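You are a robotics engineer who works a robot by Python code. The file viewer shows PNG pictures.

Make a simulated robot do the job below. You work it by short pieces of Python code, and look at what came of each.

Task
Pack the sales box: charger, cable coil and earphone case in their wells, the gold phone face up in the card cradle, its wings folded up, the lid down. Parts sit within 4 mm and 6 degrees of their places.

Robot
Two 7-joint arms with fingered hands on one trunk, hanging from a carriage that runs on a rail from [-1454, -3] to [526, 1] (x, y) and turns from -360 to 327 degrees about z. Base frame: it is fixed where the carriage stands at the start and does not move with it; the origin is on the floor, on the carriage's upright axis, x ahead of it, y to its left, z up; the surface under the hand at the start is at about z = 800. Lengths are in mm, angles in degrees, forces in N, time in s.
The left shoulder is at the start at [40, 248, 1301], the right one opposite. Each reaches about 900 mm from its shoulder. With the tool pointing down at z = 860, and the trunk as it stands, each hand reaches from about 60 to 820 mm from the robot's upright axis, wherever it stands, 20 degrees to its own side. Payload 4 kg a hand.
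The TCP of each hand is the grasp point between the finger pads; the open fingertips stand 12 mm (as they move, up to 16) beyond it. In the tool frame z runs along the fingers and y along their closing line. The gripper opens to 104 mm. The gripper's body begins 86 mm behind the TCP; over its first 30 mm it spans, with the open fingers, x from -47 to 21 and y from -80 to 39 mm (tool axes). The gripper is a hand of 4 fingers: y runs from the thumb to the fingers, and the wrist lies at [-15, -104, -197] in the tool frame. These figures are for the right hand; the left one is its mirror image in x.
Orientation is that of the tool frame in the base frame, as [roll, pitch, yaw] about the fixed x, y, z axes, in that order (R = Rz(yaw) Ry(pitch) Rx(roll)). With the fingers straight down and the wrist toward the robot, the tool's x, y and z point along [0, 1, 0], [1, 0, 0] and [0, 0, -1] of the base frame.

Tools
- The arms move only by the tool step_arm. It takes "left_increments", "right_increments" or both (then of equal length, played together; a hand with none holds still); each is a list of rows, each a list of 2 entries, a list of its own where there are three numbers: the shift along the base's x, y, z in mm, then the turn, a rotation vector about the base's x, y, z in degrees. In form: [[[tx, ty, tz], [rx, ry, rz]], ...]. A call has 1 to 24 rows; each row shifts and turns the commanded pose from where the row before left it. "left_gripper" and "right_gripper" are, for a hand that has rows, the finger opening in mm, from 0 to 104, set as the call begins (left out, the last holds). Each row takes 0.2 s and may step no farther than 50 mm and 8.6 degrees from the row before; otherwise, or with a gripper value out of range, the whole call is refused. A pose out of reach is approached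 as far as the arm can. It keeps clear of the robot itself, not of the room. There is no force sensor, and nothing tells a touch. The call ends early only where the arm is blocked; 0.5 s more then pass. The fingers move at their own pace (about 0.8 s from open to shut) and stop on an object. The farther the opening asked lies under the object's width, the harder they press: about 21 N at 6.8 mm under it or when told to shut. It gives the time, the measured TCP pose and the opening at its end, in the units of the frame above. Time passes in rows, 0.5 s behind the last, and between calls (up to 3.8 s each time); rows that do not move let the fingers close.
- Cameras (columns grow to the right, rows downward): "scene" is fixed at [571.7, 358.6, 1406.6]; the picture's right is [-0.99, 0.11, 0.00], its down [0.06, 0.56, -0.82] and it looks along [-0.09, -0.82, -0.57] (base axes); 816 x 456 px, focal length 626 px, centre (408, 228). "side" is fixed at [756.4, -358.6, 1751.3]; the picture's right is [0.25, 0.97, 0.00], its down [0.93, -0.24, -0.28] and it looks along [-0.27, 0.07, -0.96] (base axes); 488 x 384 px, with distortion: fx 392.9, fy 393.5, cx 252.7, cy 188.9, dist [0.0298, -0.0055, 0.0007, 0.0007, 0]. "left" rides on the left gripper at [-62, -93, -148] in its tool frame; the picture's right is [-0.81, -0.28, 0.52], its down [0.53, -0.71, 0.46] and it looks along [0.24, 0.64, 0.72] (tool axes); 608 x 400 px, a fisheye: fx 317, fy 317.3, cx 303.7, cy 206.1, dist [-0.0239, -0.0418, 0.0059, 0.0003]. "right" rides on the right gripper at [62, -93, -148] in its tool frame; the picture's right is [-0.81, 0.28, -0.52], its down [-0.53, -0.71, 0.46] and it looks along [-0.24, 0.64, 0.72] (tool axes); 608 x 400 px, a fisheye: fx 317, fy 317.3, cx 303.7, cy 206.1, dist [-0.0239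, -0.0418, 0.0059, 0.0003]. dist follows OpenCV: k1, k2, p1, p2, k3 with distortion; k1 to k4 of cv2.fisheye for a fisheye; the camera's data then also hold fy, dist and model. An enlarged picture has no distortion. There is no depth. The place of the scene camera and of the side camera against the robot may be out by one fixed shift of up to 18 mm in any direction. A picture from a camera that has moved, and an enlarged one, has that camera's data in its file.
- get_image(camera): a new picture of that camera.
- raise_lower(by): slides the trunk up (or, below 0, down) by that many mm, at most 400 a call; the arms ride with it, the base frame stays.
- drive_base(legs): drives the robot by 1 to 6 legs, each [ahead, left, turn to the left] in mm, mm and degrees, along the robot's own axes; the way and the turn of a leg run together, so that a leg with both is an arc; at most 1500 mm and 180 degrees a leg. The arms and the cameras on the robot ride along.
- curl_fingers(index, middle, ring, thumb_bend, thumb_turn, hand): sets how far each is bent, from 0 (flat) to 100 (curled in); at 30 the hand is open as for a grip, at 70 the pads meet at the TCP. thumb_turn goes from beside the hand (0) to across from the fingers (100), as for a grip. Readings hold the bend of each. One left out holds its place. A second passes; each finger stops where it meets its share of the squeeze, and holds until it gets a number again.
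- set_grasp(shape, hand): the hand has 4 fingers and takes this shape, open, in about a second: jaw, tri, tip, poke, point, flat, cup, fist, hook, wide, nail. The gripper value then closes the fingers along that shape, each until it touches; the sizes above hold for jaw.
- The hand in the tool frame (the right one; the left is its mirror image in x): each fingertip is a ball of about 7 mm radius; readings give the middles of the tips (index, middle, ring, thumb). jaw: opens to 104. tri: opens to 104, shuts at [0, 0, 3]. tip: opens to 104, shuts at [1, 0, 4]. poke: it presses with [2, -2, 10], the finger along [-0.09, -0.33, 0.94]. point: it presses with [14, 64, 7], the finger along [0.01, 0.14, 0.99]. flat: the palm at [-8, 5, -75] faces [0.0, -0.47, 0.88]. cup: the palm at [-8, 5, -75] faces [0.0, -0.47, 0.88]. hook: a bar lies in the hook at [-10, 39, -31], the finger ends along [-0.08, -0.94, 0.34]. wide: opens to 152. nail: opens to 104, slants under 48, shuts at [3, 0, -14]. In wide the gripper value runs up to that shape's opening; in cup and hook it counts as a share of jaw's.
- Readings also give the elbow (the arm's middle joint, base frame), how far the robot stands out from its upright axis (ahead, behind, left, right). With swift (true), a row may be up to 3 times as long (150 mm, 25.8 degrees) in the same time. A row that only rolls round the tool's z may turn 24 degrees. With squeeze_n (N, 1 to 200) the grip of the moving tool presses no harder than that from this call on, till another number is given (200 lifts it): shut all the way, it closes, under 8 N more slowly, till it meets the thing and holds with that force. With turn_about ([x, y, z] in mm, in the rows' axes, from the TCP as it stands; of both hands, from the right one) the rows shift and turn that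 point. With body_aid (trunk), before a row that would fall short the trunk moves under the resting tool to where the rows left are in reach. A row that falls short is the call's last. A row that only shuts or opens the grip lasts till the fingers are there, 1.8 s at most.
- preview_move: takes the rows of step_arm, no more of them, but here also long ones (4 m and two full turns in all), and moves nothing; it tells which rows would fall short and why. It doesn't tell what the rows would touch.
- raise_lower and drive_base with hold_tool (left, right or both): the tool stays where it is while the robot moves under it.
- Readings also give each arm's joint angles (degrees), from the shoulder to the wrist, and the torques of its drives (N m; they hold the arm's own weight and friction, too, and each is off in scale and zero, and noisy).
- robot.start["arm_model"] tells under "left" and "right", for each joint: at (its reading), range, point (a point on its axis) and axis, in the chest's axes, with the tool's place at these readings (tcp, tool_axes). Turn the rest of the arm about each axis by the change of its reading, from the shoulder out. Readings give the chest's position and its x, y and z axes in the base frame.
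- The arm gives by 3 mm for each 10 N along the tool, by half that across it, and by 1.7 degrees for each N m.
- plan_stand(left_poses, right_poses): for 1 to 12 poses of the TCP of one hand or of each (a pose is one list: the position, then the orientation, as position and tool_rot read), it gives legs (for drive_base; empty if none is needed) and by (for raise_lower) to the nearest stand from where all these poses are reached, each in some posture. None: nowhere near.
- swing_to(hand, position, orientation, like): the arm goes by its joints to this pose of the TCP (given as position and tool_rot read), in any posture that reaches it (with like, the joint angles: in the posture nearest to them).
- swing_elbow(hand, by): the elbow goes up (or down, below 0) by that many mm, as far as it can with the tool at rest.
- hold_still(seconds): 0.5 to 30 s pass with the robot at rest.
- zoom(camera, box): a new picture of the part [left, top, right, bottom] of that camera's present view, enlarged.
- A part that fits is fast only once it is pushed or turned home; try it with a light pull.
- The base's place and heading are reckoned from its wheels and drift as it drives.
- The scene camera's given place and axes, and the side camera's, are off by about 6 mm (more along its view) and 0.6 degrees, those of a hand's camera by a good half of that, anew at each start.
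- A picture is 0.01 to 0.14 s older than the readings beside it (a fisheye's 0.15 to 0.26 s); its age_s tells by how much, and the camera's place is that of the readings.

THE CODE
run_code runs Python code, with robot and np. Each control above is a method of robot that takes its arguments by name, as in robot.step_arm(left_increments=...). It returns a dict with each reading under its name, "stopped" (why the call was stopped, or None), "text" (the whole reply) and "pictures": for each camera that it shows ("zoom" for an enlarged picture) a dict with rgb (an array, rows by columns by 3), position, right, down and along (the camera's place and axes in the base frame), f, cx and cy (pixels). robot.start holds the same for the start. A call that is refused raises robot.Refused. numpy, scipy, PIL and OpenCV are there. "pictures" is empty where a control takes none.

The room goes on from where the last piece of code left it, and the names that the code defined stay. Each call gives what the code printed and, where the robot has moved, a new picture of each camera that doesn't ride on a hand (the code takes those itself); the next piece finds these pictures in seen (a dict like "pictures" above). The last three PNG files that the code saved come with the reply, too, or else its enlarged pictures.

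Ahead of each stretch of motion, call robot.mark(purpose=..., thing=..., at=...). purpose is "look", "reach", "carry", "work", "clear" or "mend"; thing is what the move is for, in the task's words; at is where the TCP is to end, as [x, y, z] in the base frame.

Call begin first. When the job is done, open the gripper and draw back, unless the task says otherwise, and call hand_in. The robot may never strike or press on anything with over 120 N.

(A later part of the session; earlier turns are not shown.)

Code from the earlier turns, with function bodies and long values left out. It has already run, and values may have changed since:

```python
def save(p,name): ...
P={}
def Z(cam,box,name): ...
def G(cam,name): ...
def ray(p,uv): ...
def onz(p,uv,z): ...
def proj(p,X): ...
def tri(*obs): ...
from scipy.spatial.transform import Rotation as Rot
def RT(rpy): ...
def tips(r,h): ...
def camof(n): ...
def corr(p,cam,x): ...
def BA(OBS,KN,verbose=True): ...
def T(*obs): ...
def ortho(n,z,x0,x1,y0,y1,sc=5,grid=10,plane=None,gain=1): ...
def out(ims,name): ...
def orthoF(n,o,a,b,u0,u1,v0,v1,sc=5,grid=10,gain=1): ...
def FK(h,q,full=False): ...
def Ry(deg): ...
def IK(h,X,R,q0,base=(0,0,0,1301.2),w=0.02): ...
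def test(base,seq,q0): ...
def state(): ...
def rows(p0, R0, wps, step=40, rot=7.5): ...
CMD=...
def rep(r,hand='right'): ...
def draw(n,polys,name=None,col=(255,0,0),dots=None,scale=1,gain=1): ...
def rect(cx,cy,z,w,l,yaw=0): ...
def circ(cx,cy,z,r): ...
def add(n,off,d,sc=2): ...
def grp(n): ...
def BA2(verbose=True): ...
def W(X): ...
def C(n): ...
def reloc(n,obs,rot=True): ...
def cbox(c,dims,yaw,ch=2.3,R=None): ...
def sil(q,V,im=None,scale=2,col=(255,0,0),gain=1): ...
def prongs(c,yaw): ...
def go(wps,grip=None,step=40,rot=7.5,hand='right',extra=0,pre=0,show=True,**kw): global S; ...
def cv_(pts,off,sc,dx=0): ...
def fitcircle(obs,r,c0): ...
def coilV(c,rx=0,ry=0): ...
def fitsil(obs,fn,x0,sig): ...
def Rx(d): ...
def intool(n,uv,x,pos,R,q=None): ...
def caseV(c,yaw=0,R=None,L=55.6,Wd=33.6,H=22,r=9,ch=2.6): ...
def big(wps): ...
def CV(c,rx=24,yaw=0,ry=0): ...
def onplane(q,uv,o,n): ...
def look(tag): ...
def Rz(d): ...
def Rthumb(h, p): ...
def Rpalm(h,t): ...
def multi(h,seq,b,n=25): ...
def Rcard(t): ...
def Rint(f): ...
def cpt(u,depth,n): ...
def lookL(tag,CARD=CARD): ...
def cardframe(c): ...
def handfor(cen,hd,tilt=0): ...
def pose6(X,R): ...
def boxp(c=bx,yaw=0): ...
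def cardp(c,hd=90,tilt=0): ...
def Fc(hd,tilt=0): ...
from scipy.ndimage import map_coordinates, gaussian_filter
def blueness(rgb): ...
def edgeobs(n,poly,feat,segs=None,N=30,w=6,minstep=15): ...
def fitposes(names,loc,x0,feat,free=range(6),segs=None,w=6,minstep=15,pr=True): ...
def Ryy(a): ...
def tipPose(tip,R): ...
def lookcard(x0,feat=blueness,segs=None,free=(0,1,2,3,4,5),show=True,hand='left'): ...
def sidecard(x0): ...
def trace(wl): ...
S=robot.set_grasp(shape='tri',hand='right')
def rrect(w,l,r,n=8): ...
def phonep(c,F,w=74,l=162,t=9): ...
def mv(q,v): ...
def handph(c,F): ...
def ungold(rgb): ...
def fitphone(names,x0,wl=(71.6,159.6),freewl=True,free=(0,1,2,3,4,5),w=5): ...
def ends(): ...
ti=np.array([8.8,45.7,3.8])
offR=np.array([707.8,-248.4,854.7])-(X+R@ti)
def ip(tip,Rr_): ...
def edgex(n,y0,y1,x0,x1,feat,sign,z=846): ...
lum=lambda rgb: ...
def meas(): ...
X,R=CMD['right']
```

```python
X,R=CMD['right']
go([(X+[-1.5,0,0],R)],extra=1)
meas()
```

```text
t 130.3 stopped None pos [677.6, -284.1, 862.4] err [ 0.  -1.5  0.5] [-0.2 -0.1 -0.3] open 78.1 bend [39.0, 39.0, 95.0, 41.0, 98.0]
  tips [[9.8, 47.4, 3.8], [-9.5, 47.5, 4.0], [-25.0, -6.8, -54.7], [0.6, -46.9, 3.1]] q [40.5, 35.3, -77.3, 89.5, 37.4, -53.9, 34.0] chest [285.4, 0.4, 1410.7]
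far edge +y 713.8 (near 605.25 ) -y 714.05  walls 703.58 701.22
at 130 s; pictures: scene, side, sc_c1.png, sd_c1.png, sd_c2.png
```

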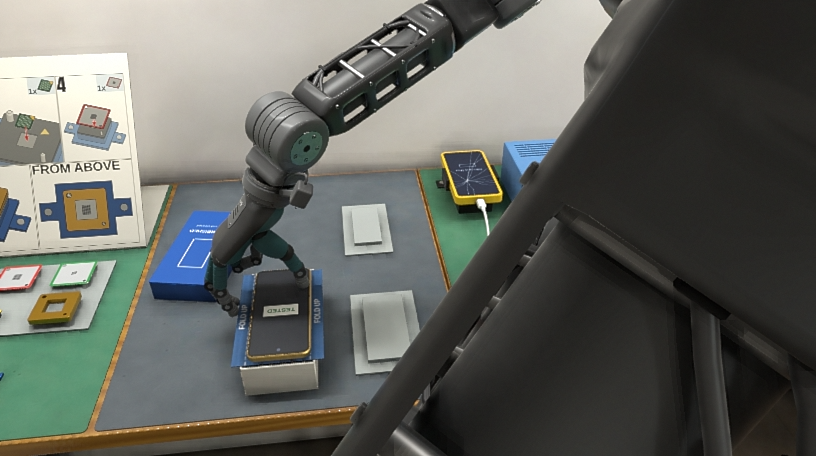

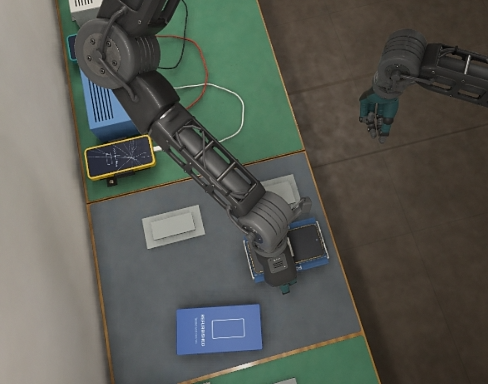

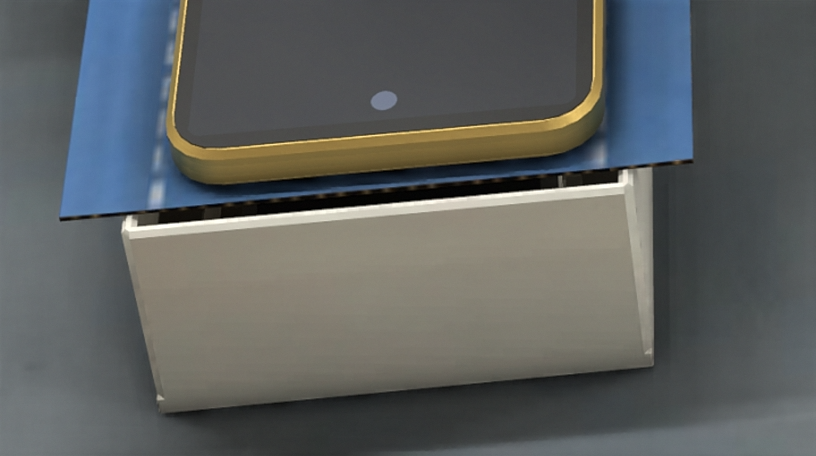

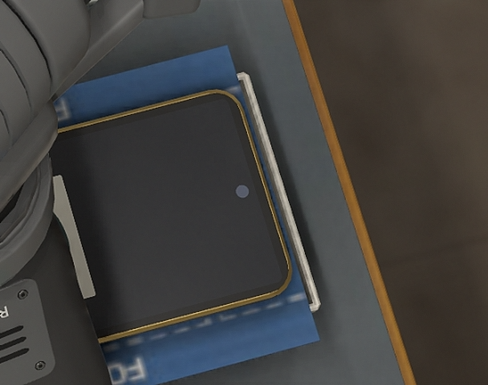

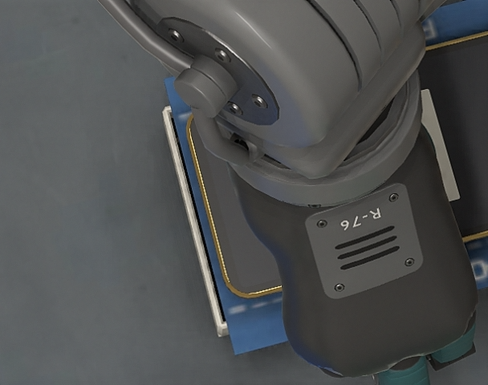

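```python
X,R=CMD['right']
t0=X+offR+R@ti
R0=Ry(0)
w=[ip(t0+[8,0,3],R),ip([722,-261,874],Rz(2.5)@Ryy(7.5)@R0)]
robot.mark(purpose='reach',thing='gold phone',at=[657,-258,868])
go(w,step=30,rot=8.5,show=False)
Xp=np.array([656.8,-257.8,872.0])
go([(Xp+[2,-2,6],R0,14),(Xp,R0)],grip=36,rot=8.5,squeeze_n=200)
tp=tips(S,'right'); print(tp.round(1))
meas()
Z('scene',[200,235,360,400],'sc_p2');Z('side',[232,202,342,292],'sd_p2')
xp,pl=fitphone(['sc_p2','sd_p2'],[658.6,-259.1,857,-0.8,0,0],wl=(71.5,160.15),freewl=False,w=8)
out([draw('sc_p2',[pl],dots=tp,scale=1.7,gain=1.2)[:,300:1100],draw('sd_p2',[pl],dots=tp,scale=2)],'o1.png')
```

```text
t 132.2 stopped None pos [657.0, -257.2, 871.6] err [ 0.2  0.6 -0.4] [-0.2  0.3 -0.2] open 39.1 bend [55.0, 55.0, 95.0, 55.0, 100.0]
  tips [[9.1, 25.9, 4.7], [-8.7, 25.9, 3.8], [-25.0, -6.8, -54.7], [0.4, -28.3, 3.0]] q [29.2, 40.3, -74.0, 102.3, 9.7, -49.6, 54.7] chest [285.3, 0.4, 1410.8]
[[ 682.9 -248.2  866.7]
 [ 682.8 -266.   867.7]
 [ 650.4 -282.   926.4]
 [ 628.7 -256.7  868.7]]
far edge +y 713.94 (near 605.42 ) -y 714.24  walls 703.7 701.3
[ 658.67 -259.2   857.21   -0.88   -0.25   -0.06   71.5   160.15] n 227 med 0.22 sd [0.03 0.03 0.16 0.12 0.17 0.04]
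at 132 s; pictures: scene, side, sc_p2.png, sd_p2.png, o1.png
```

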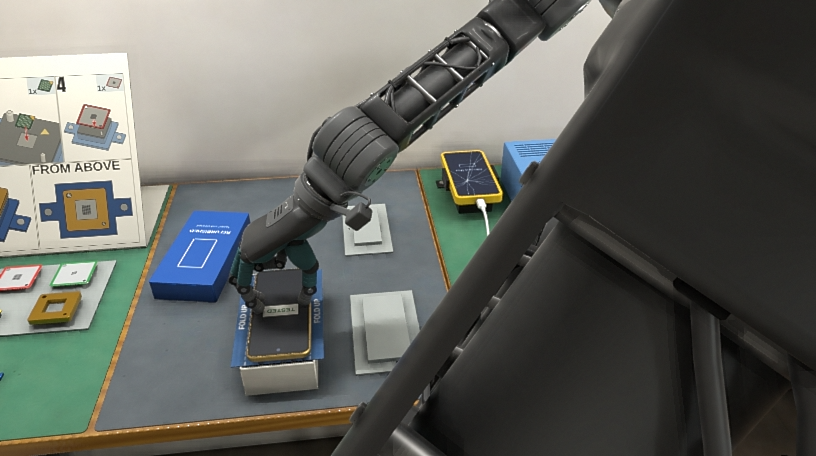

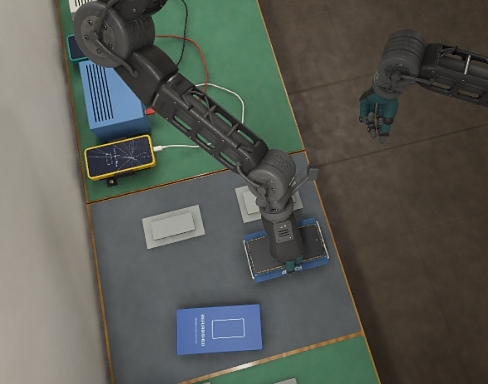

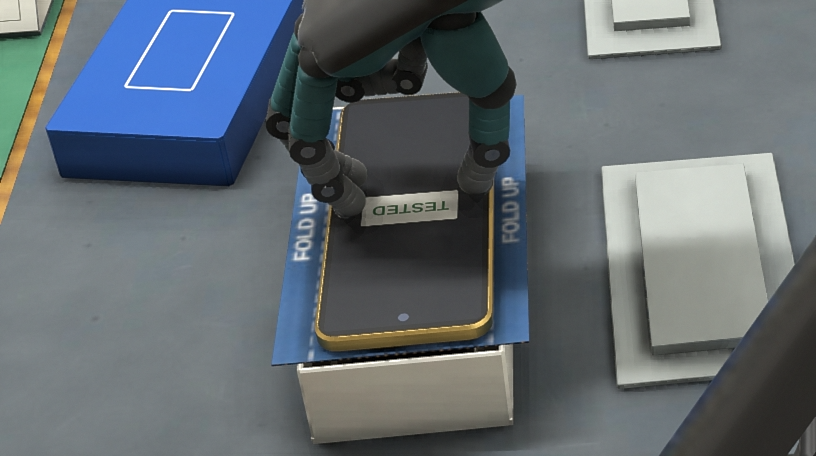

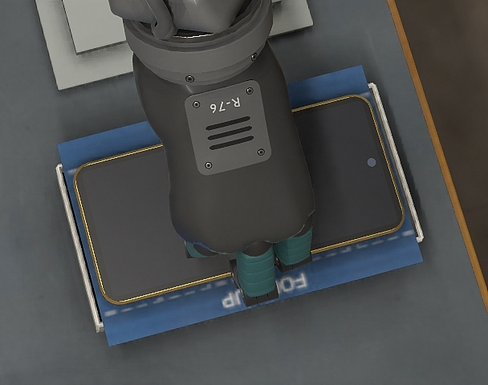

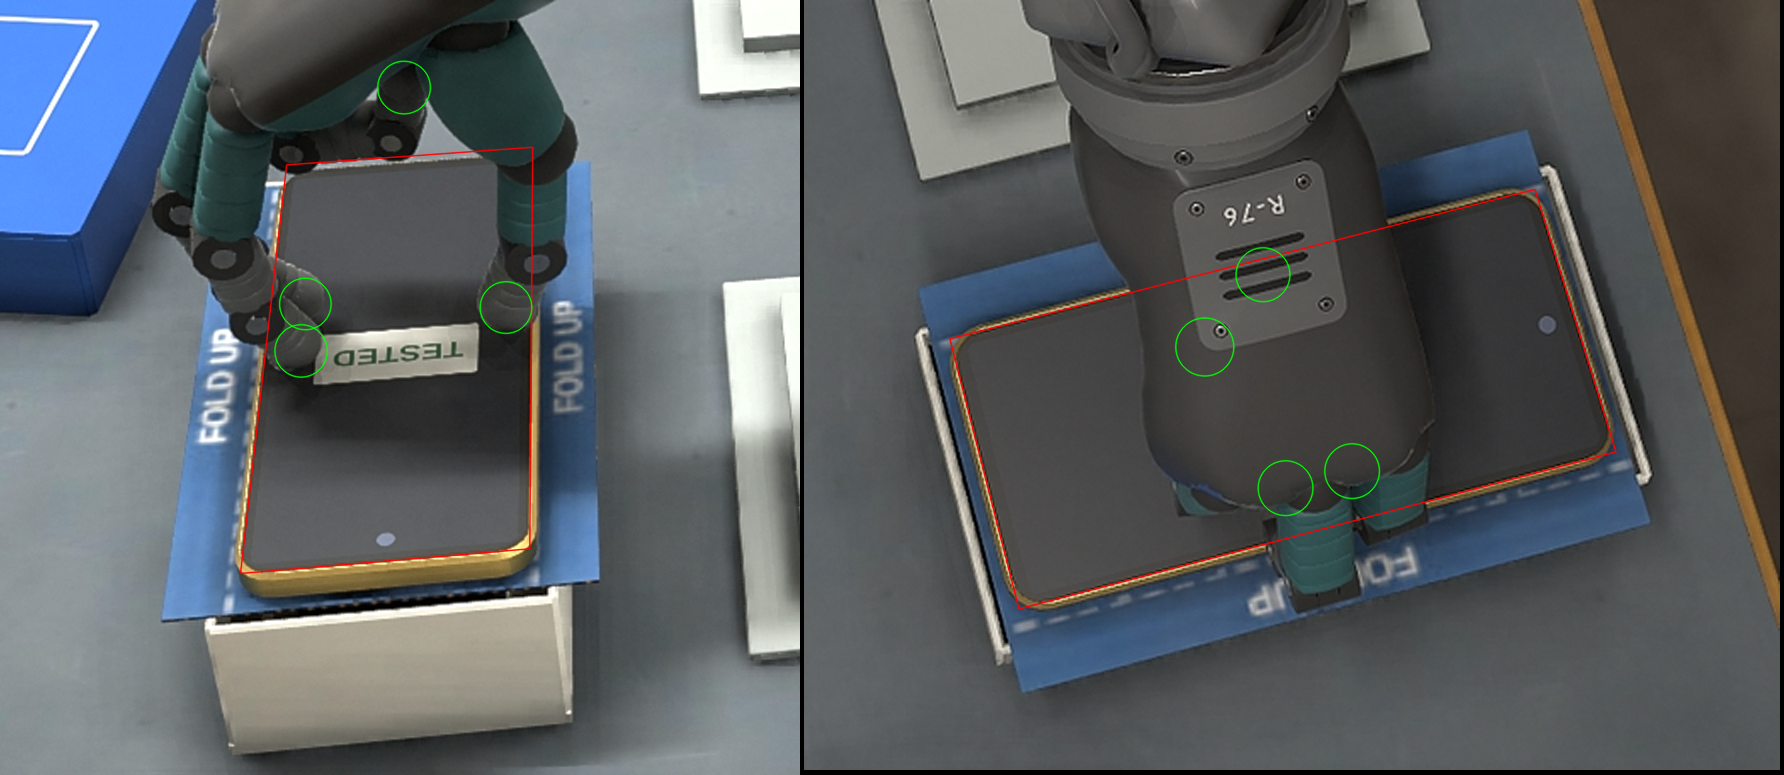

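```python
X,R=CMD['right']
robot.mark(purpose='work',thing='gold phone and card cradle',at=[658,-258,851])
go([(X+[1.0,-0.5,-3],R),(X+[1.0,-0.5,-9],R,2)],extra=0)
def look2():
    tp=tips(S,'right'); print(tp.round(1), S['right_joint torques'])
    Z('scene',[210,260,350,400],'sc_p2');Z('scene',[222,335,342,402],'sc_c1');Z('side',[232,202,342,292],'sd_p2')
look2()
```

```text
t 133.5 stopped None pos [659.2, -259.5, 865.7] err [ 1.4 -1.2  2.7] [-0. -0. -0.] open 36.3 bend [57.0, 57.0, 95.0, 56.0, 100.0]
  tips [[8.1, 23.7, 3.5], [-8.7, 25.2, 3.8], [-25.0, -6.8, -54.7], [-0.2, -27.2, 3.6]] q [28.9, 39.9, -73.9, 101.0, 9.4, -48.4, 54.6] chest [285.5, 0.2, 1410.8]
[[ 682.9 -251.4  862.2]
 [ 684.4 -268.2  861.9]
 [ 652.4 -284.5  920.4]
 [ 632.  -259.7  862.1]] [7.49, 3.24, 2.9, 2.05, -0.16, -0.31, -0.13]
at 134 s; pictures: scene, side, sc_p2.png, sc_c1.png, sd_p2.png
```

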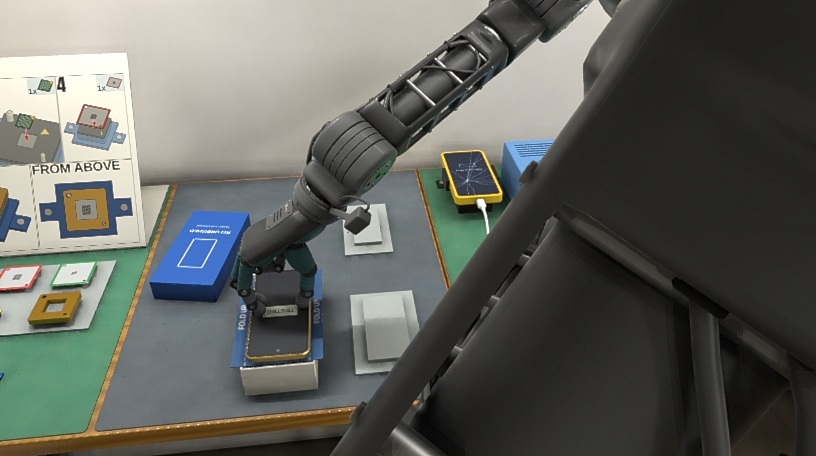

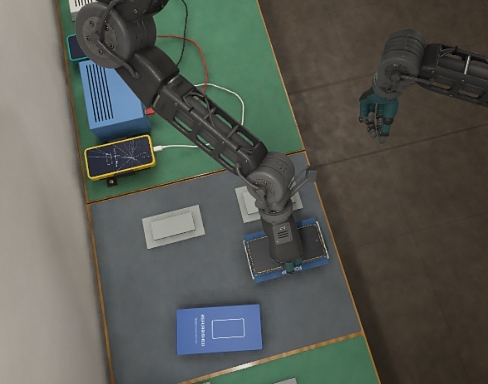

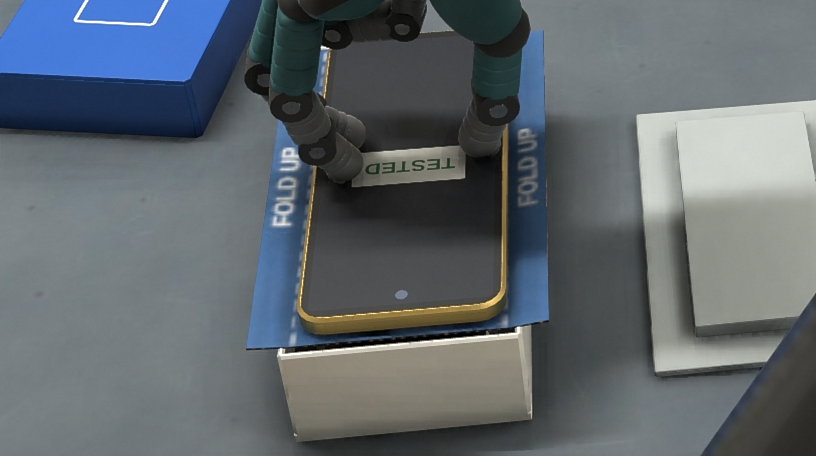

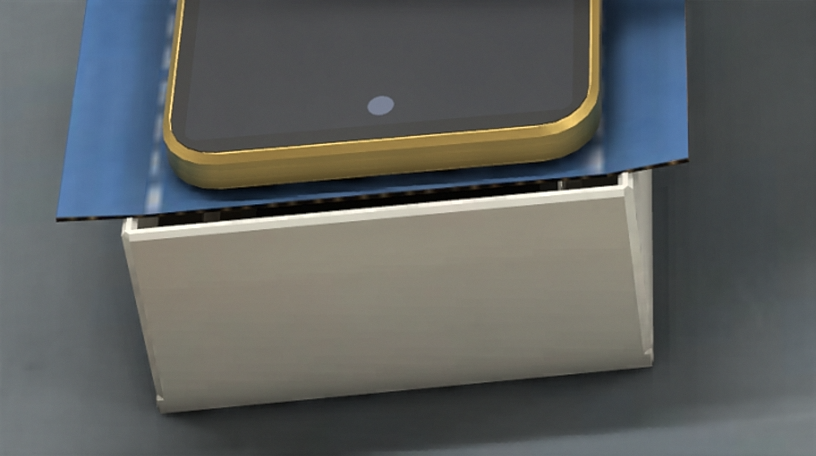

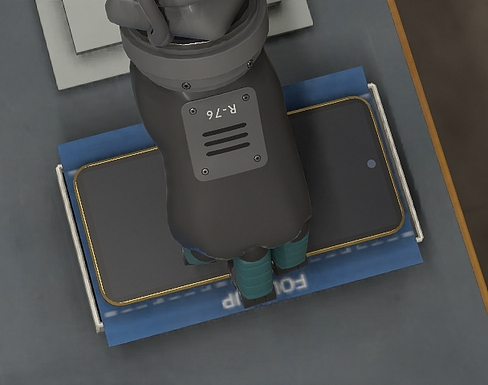

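```python
X,R=CMD['right']
go([(X+[0,0,-4],R,2)])
look2()
```

```text
t 134.3 stopped None pos [660.5, -259.4, 865.0] err [ 2.7 -1.1  6. ] [-0.1 -0.3 -0.1] open 36.8 bend [57.0, 57.0, 95.0, 56.0, 100.0]
  tips [[8.1, 23.7, 3.5], [-8.7, 25.2, 3.8], [-25.0, -6.8, -54.7], [-0.2, -27.2, 3.6]] q [28.8, 39.7, -73.8, 100.7, 9.2, -48.1, 54.7] chest [285.6, -0.1, 1410.9]
[[ 684.2 -251.3  861.6]
 [ 685.7 -268.2  861.3]
 [ 653.4 -284.3  919.7]
 [ 633.3 -259.6  861.3]] [4.83, 4.01, 1.62, 1.01, 0.15, -0.31, -0.15]
at 134 s; pictures: scene, side, sc_p2.png, sc_c1.png, sd_p2.png
```

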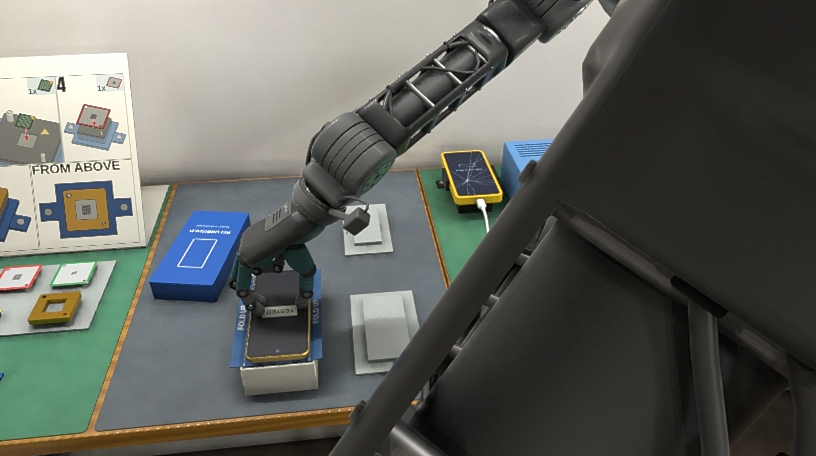

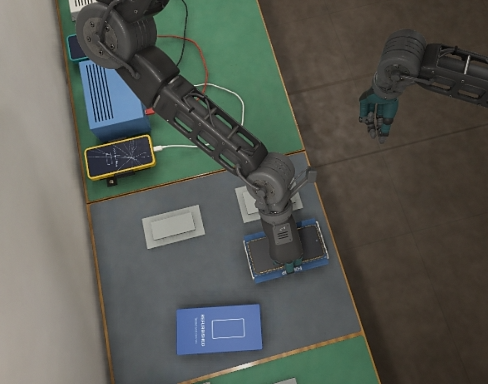

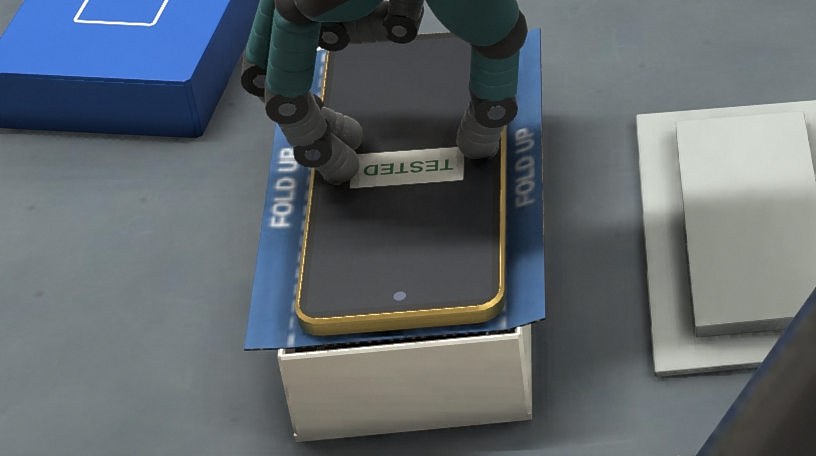

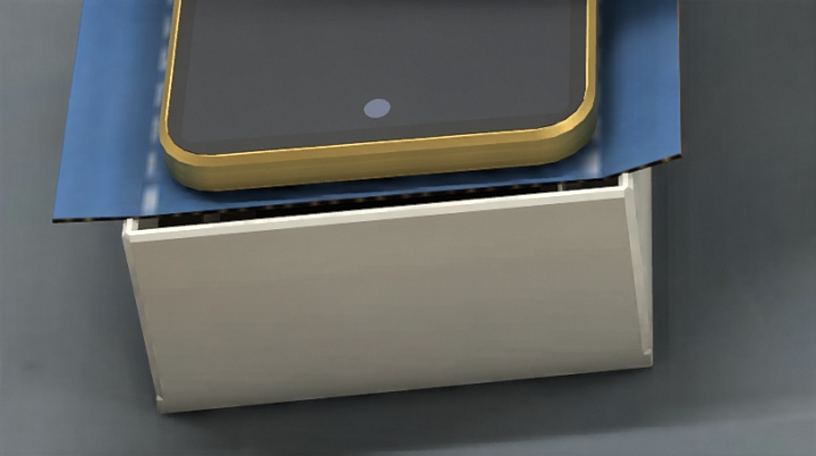

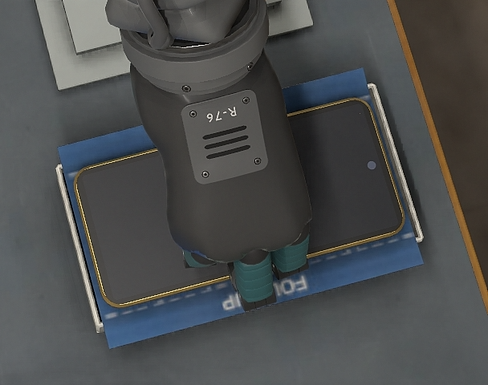

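```python
X,R=CMD['right']
go([(X+[-2.2,0,0],R),(X+[-3.2,0,-2.5],R)])
look2()
out(ortho('sc_c1',846,600,720,-195,-165,sc=12,grid=5),'o1.png')
```

```text
t 135.1 stopped None pos [659.8, -258.6, 865.9] err [ 5.2 -0.3  9.4] [ 0.1 -0.8 -0.1] open 36.6 bend [55.0, 55.0, 95.0, 56.0, 100.0]
  tips [[8.6, 25.7, 3.7], [-9.6, 26.1, 4.4], [-25.0, -6.8, -54.7], [-0.5, -25.0, 2.6]] q [28.2, 40.0, -73.6, 101.1, 8.1, -47.7, 55.3] chest [286.4, 1.9, 1410.9]
[[ 685.6 -250.   862.6]
 [ 685.9 -268.2  861.8]
 [ 652.2 -283.7  920.5]
 [ 634.8 -259.1  863. ]] [2.07, 4.73, -0.56, 0.11, 0.8, -0.81, -0.19]
at 135 s; pictures: scene, side, sc_c1.png, sd_p2.png, o1.png
```

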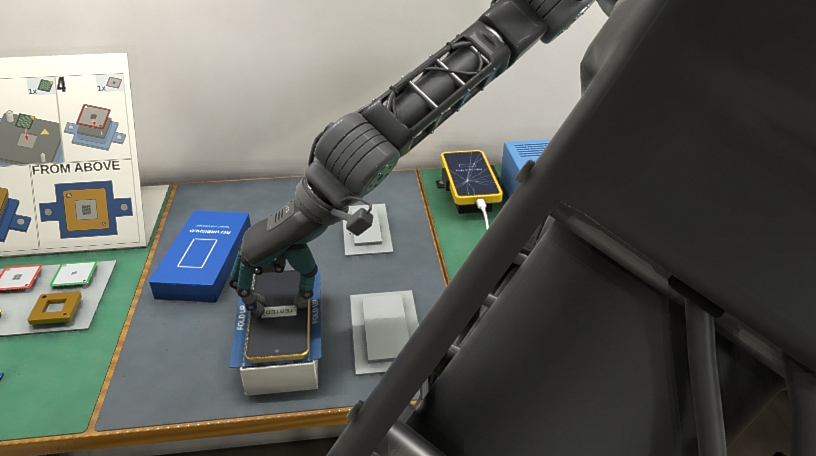

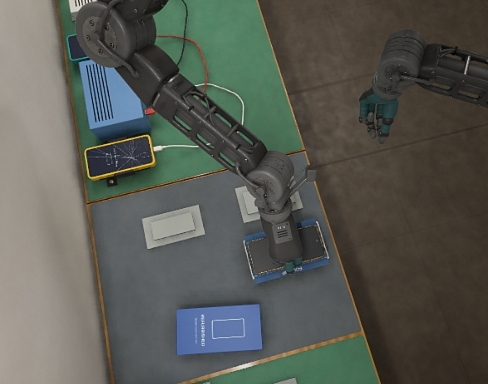

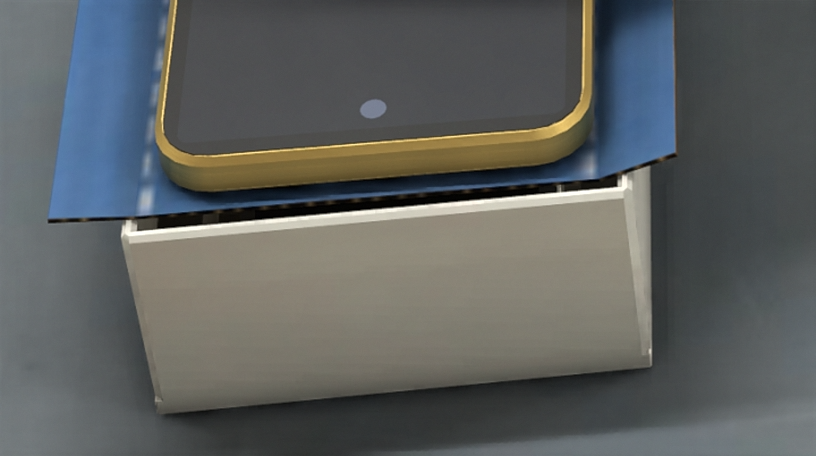

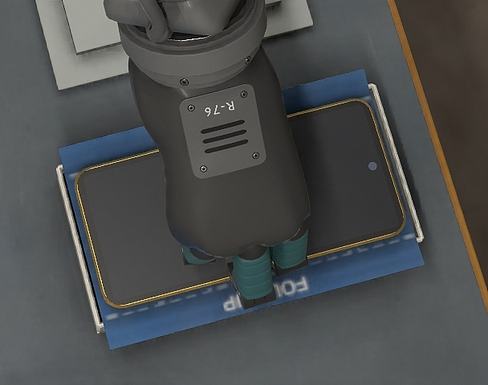

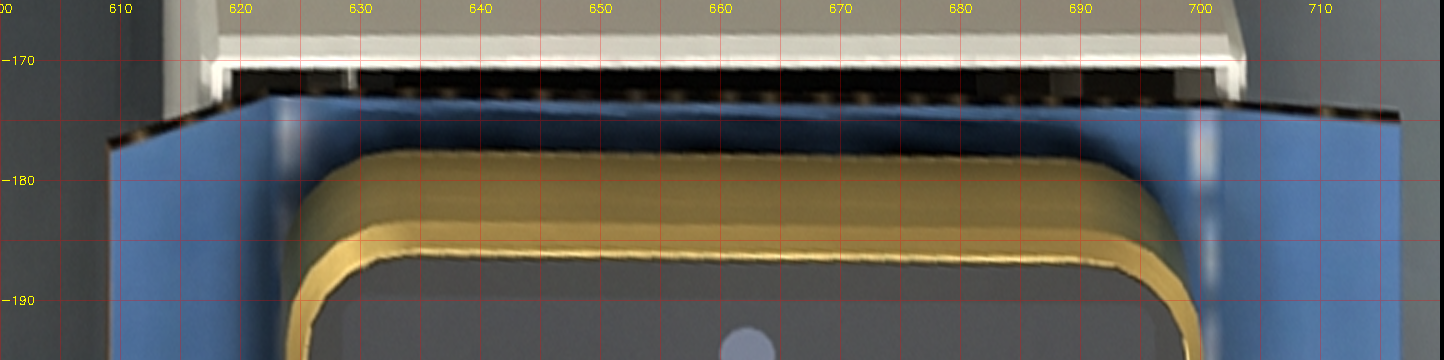

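```python
def Jac(q):
    Rb=np.array(S['chest axes']).T; x0,r0=FK('right',q); J=[]
    for i in range(7):
        d=np.zeros(7); d[i]=0.01; x,r=FK('right',q+d)
        J.append(np.r_[Rb@(x-x0)/1000,Rb@Rot.from_matrix(r@r0.T).as_rotvec()]/np.radians(0.01))
    return np.array(J)
J=Jac(np.array(S['right_joint angles'])); print(J.round(2))
t1=np.array([7.49,3.24,2.9,2.05,-0.16,-0.31,-0.13]);t2=np.array([4.83,4.01,1.62,1.01,0.15,-0.31,-0.15]);t3=np.array(S['right_joint torques'])
for a,b in[(t1,t2),(t2,t3)]:
    f=np.linalg.lstsq(J[:,:3],-(b-a),rcond=None); print(f[0].round(1),f[1])
Z('scene',[222,335,342,402],'sc_c1'); meas()
out([np.concatenate([ortho('sd_c1',846,600,720,-190,-165,sc=12,grid=5),ortho('sc_c1',846,600,720,-195,-165,sc=12,grid=5),ortho('sd_c2',846,600,720,-355,-330,sc=12,grid=5)],0)],'o1.png')
```

```text
[[ 0.5  -0.21  0.4  -0.38 -0.92  0.  ]
 [-0.19 -0.65 -0.13 -0.81  0.34 -0.47]
 [ 0.39 -0.24  0.31  0.09 -0.73 -0.67]
 [ 0.03  0.43  0.31  0.62 -0.49  0.61]
 [-0.11  0.12 -0.05  0.75  0.61 -0.27]
 [ 0.1   0.18  0.07  0.65 -0.57  0.5 ]
 [ 0.01  0.04  0.01  0.61 -0.   -0.79]]
[ 1.7 -0.1  3.4] [0.56]
[ 2.9 -0.4  3.1] [0.01]
far edge +y 715.61 (near 607.85 ) -y 715.93  walls 703.84 701.49
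at 135 s; pictures: sd_c1.png, sd_c2.png, o1.png
```

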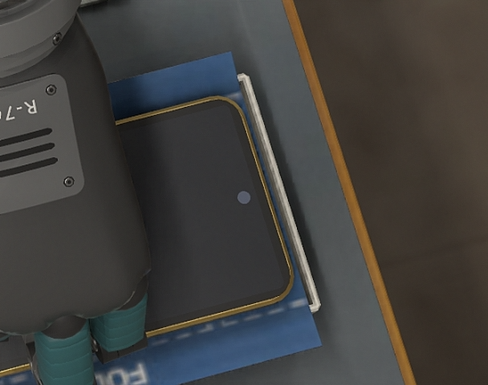

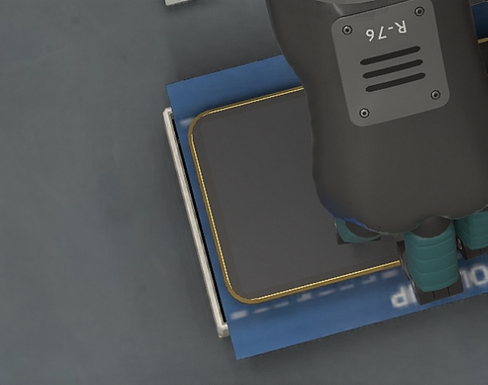

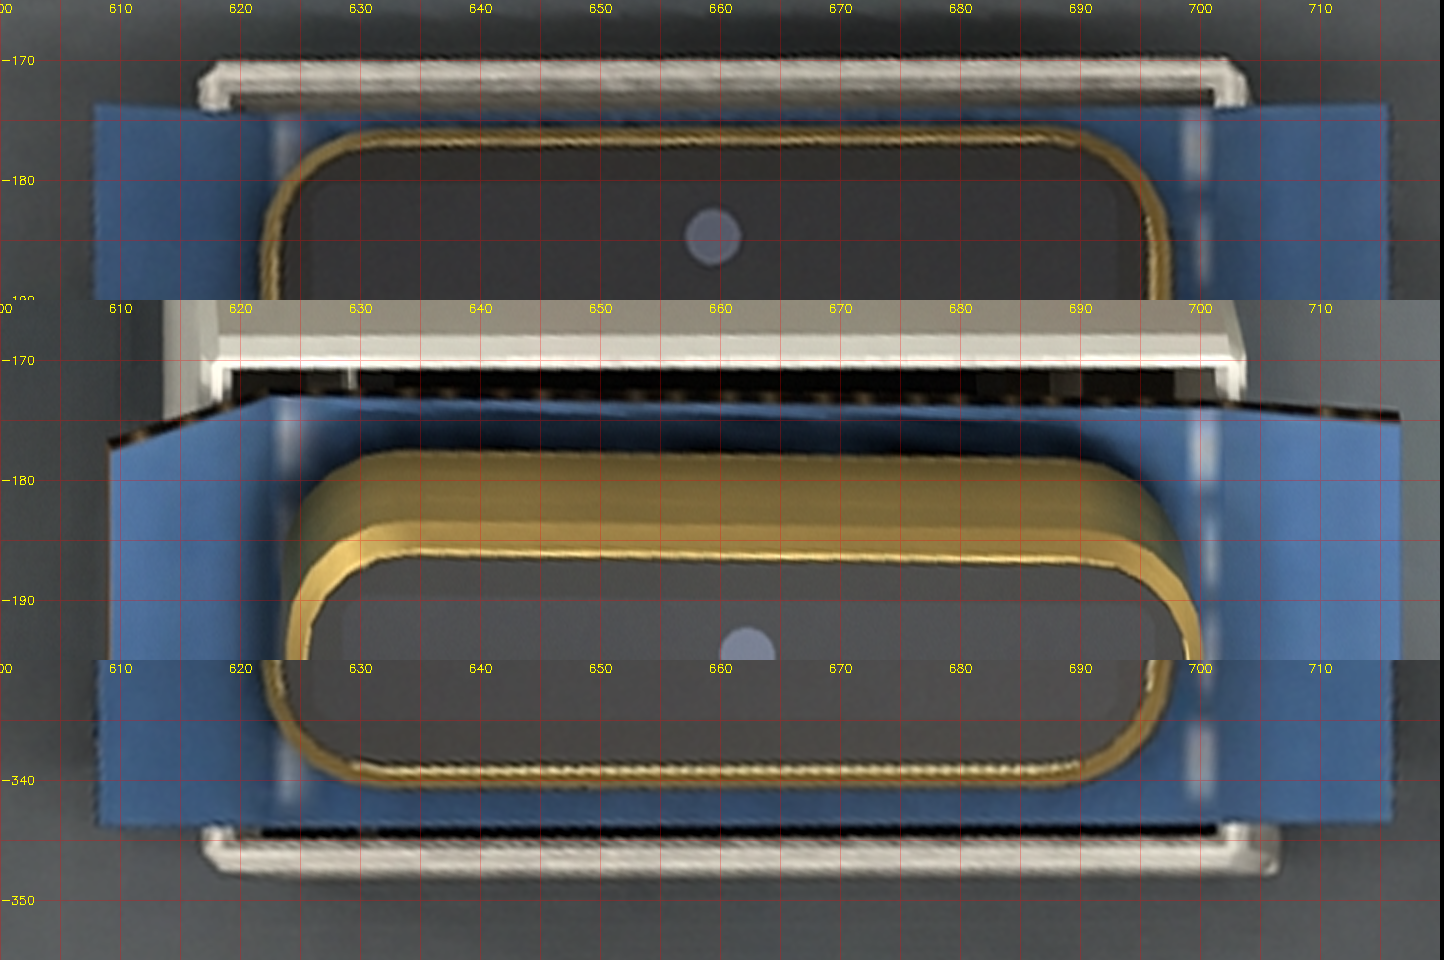

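```python
tth=np.array([0,-26,3.0]); tfi=np.array([0,25,4.0])
def pivot(loc,d,ang):
    X,R=CMD['right']; p=X+R@loc+np.array(d,float); R2=Ryy(ang)@R; return (p-R2@loc,R2)
w=[pivot(tth,[0,0,-4],-6)]
go(w,rot=2,step=3)
def look3():
    look2()
    J=Jac(np.array(S['right_joint angles'])); f=np.linalg.lstsq(J[:,:3],-(np.array(S['right_joint torques'])-t1),rcond=None); print('F rel',f[0].round(1),f[1])
look3()
```

```text
t 136.3 stopped None pos [655.0, -258.3, 860.8] err [0.9 0.  5.6] [ 0.1 -0.8  0.1] open 33.4 bend [54.0, 56.0, 95.0, 57.0, 100.0]
  tips [[9.0, 27.0, 4.9], [-8.5, 26.3, 5.1], [-25.0, -6.8, -54.7], [-0.1, -25.8, 3.4]] q [24.2, 41.3, -72.9, 101.6, -3.0, -42.8, 61.8] chest [286.2, 2.2, 1411.1]
[[ 682.4 -249.2  859.1]
 [ 681.7 -266.7  858.8]
 [ 641.8 -283.4  914.3]
 [ 629.8 -258.4  854.4]] [4.72, 4.41, 2.23, 1.97, 0.32, -0.42, -0.07]
F rel [ 5.2  0.5 -1.1] [1.34]
at 136 s; pictures: scene, side, sc_p2.png, sc_c1.png, sd_p2.png
```

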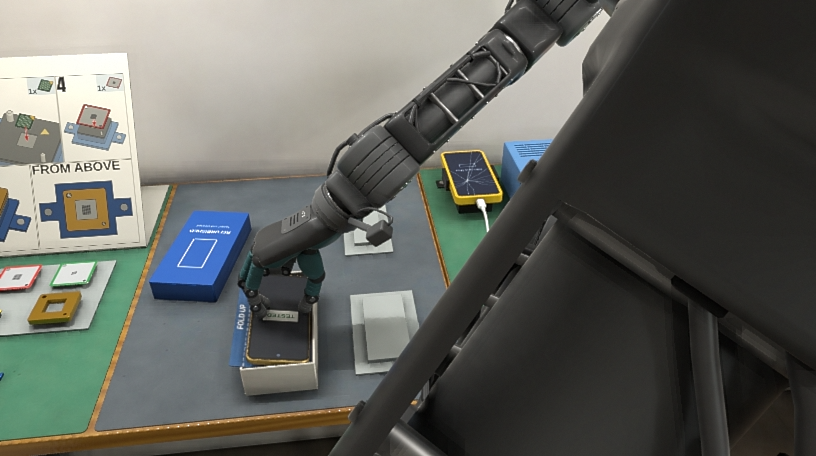

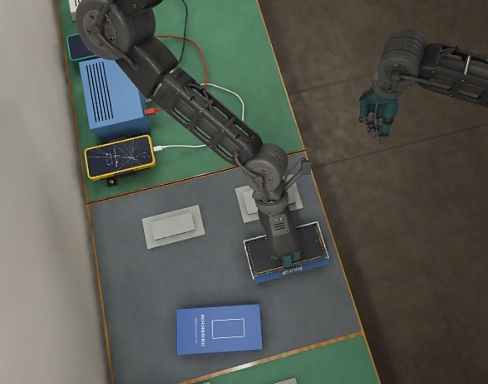

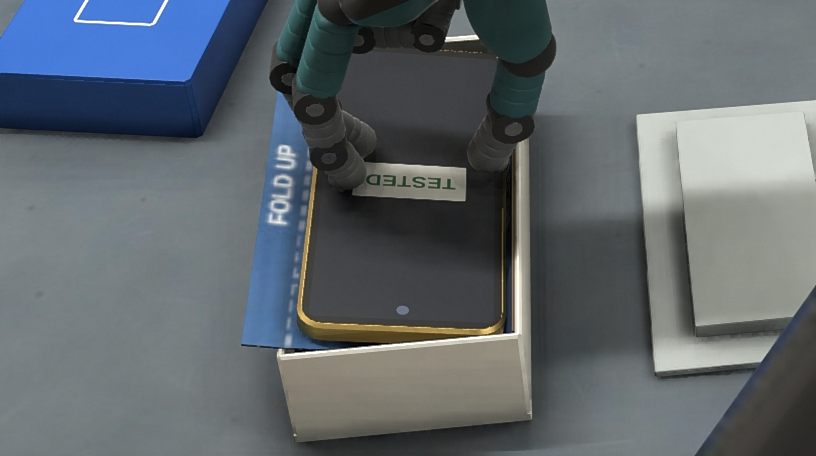

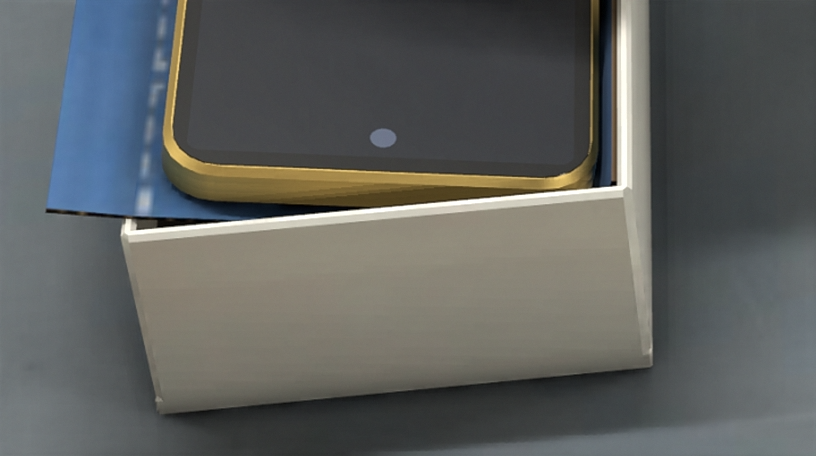

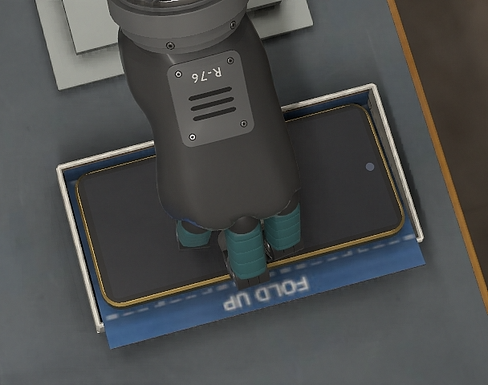

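```python
Z('scene',[200,235,360,400],'sc_p2')
xp,pl=fitphone(['sc_p2','sd_p2'],[659.5,-259.2,849.5,0,-9,0],wl=(71.5,160.15),freewl=False,w=8)
meas()
out([np.concatenate([ortho('sd_c1',846,600,720,-190,-165,sc=12,grid=5,gain=1.5),ortho('sc_c1',846,600,720,-195,-165,sc=12,grid=5),ortho('sd_c2',846,600,720,-355,-330,sc=12,grid=5,gain=1.5)],0)],'o1.png')
G('right','R9c'); out(draw('R9c',[],scale=2.5,gain=1.5),'o3.png')
```

```text
[ 660.13 -258.92  848.54   -1.07  -11.82    0.35   71.5   160.15] n 206 med 0.21 sd [0.03 0.03 0.24 0.18 0.18 0.07]
far edge +y 715.26 (near 605.15 ) -y 715.48  walls 703.75 701.5
at 136 s; pictures: o1.png, R9c.png, o3.png
```

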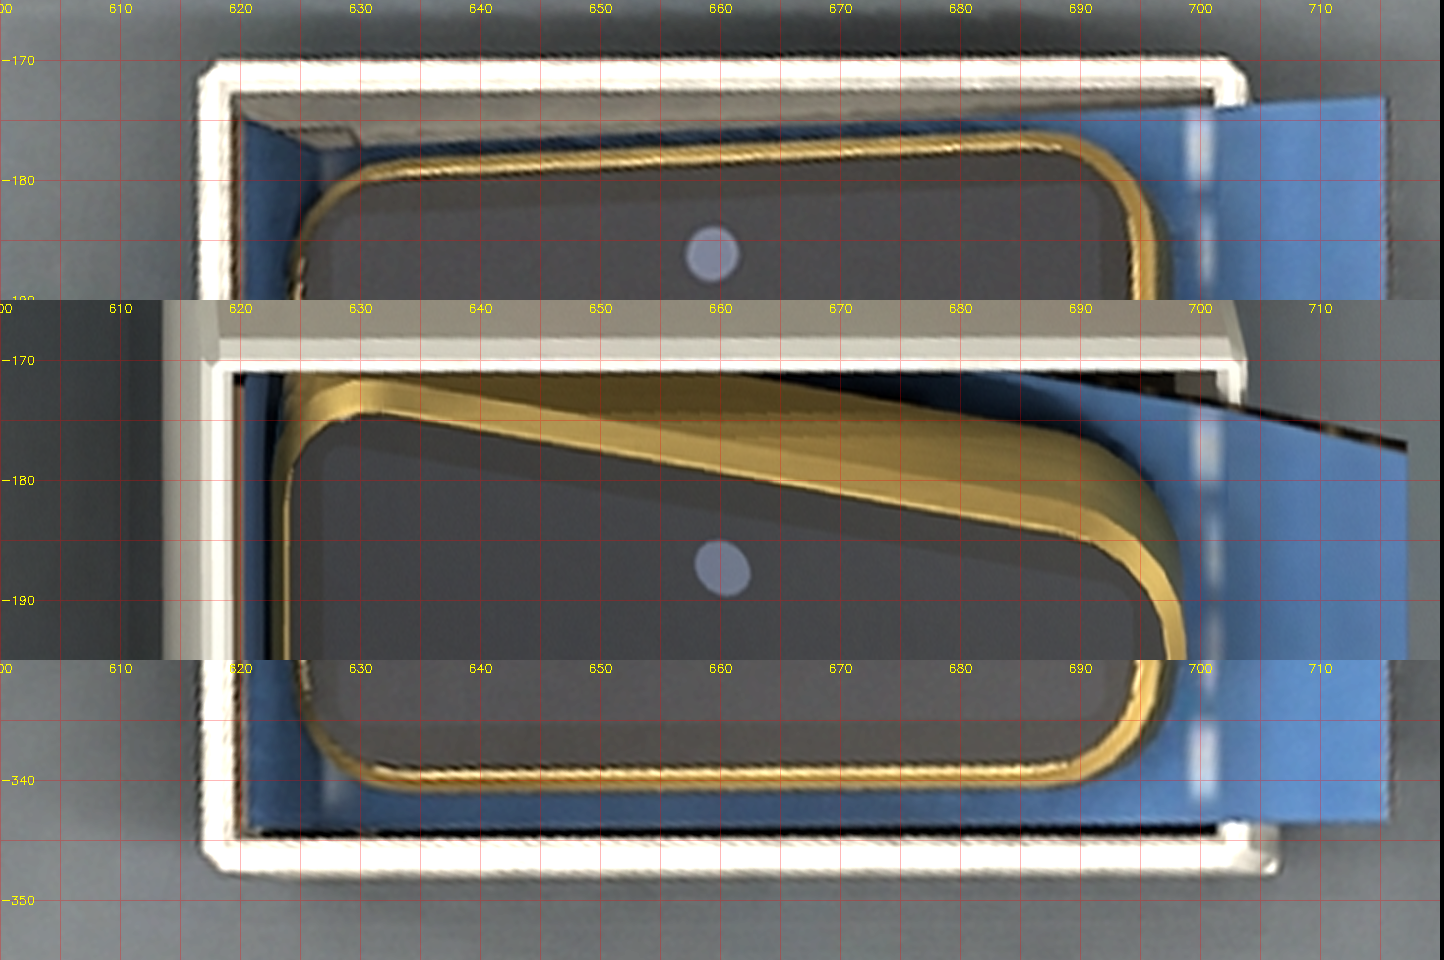

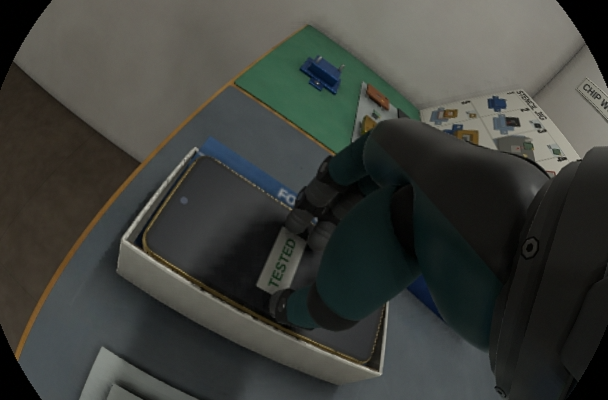

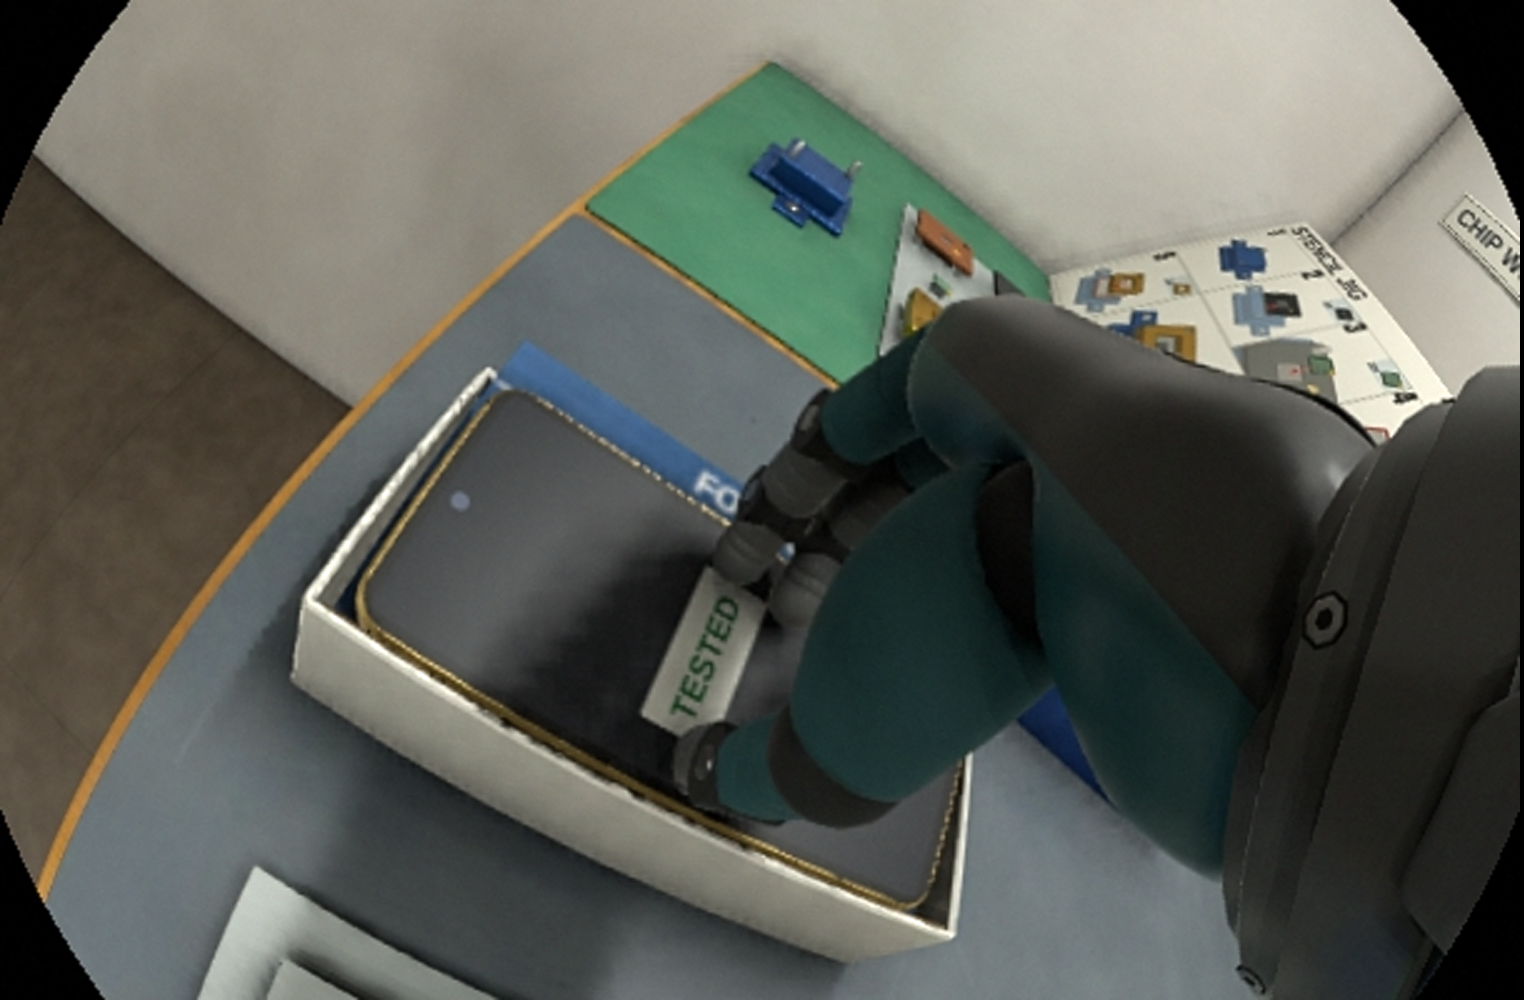

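```python
X,R=CMD['right']
go([(X+[-5,0,-0.5],R,2.6)])
look3(); meas()
out([np.concatenate([ortho('sd_c1',846,600,720,-190,-165,sc=12,grid=5,gain=1.5),ortho('sc_c1',846,600,720,-195,-165,sc=12,grid=5),ortho('sd_c2',846,600,720,-355,-330,sc=12,grid=5,gain=1.5)],0)],'o1.png')
out(P['sc_p2']['rgb'],'o2.png');out(P['sc_c1']['rgb'],'o3.png')
```

```text
t 137.0 stopped None pos [652.0, -260.0, 858.1] err [ 2.9 -1.7  3.4] [ 0.  -0.5 -0. ] open 35.8 bend [56.0, 57.0, 95.0, 57.0, 100.0]
  tips [[7.9, 25.4, 3.6], [-8.3, 25.0, 3.9], [-25.0, -6.8, -54.7], [-0.1, -25.8, 3.4]] q [23.8, 41.6, -72.9, 102.0, -3.4, -42.8, 62.0] chest [286.2, 2.3, 1411.2]
[[ 677.6 -252.1  857.4]
 [ 677.3 -268.3  857.1]
 [ 639.1 -285.   911.7]
 [ 626.8 -260.1  851.8]] [5.23, 5.07, 2.36, 2.99, 0.13, -0.39, -0.05]
F rel [ 8.4  1.4 -5.8] [0.89]
far edge +y 715.18 (near 609.53 ) -y 715.38  walls 703.74 701.45
at 137 s; pictures: scene, side, o1.png, o2.png, o3.png
```

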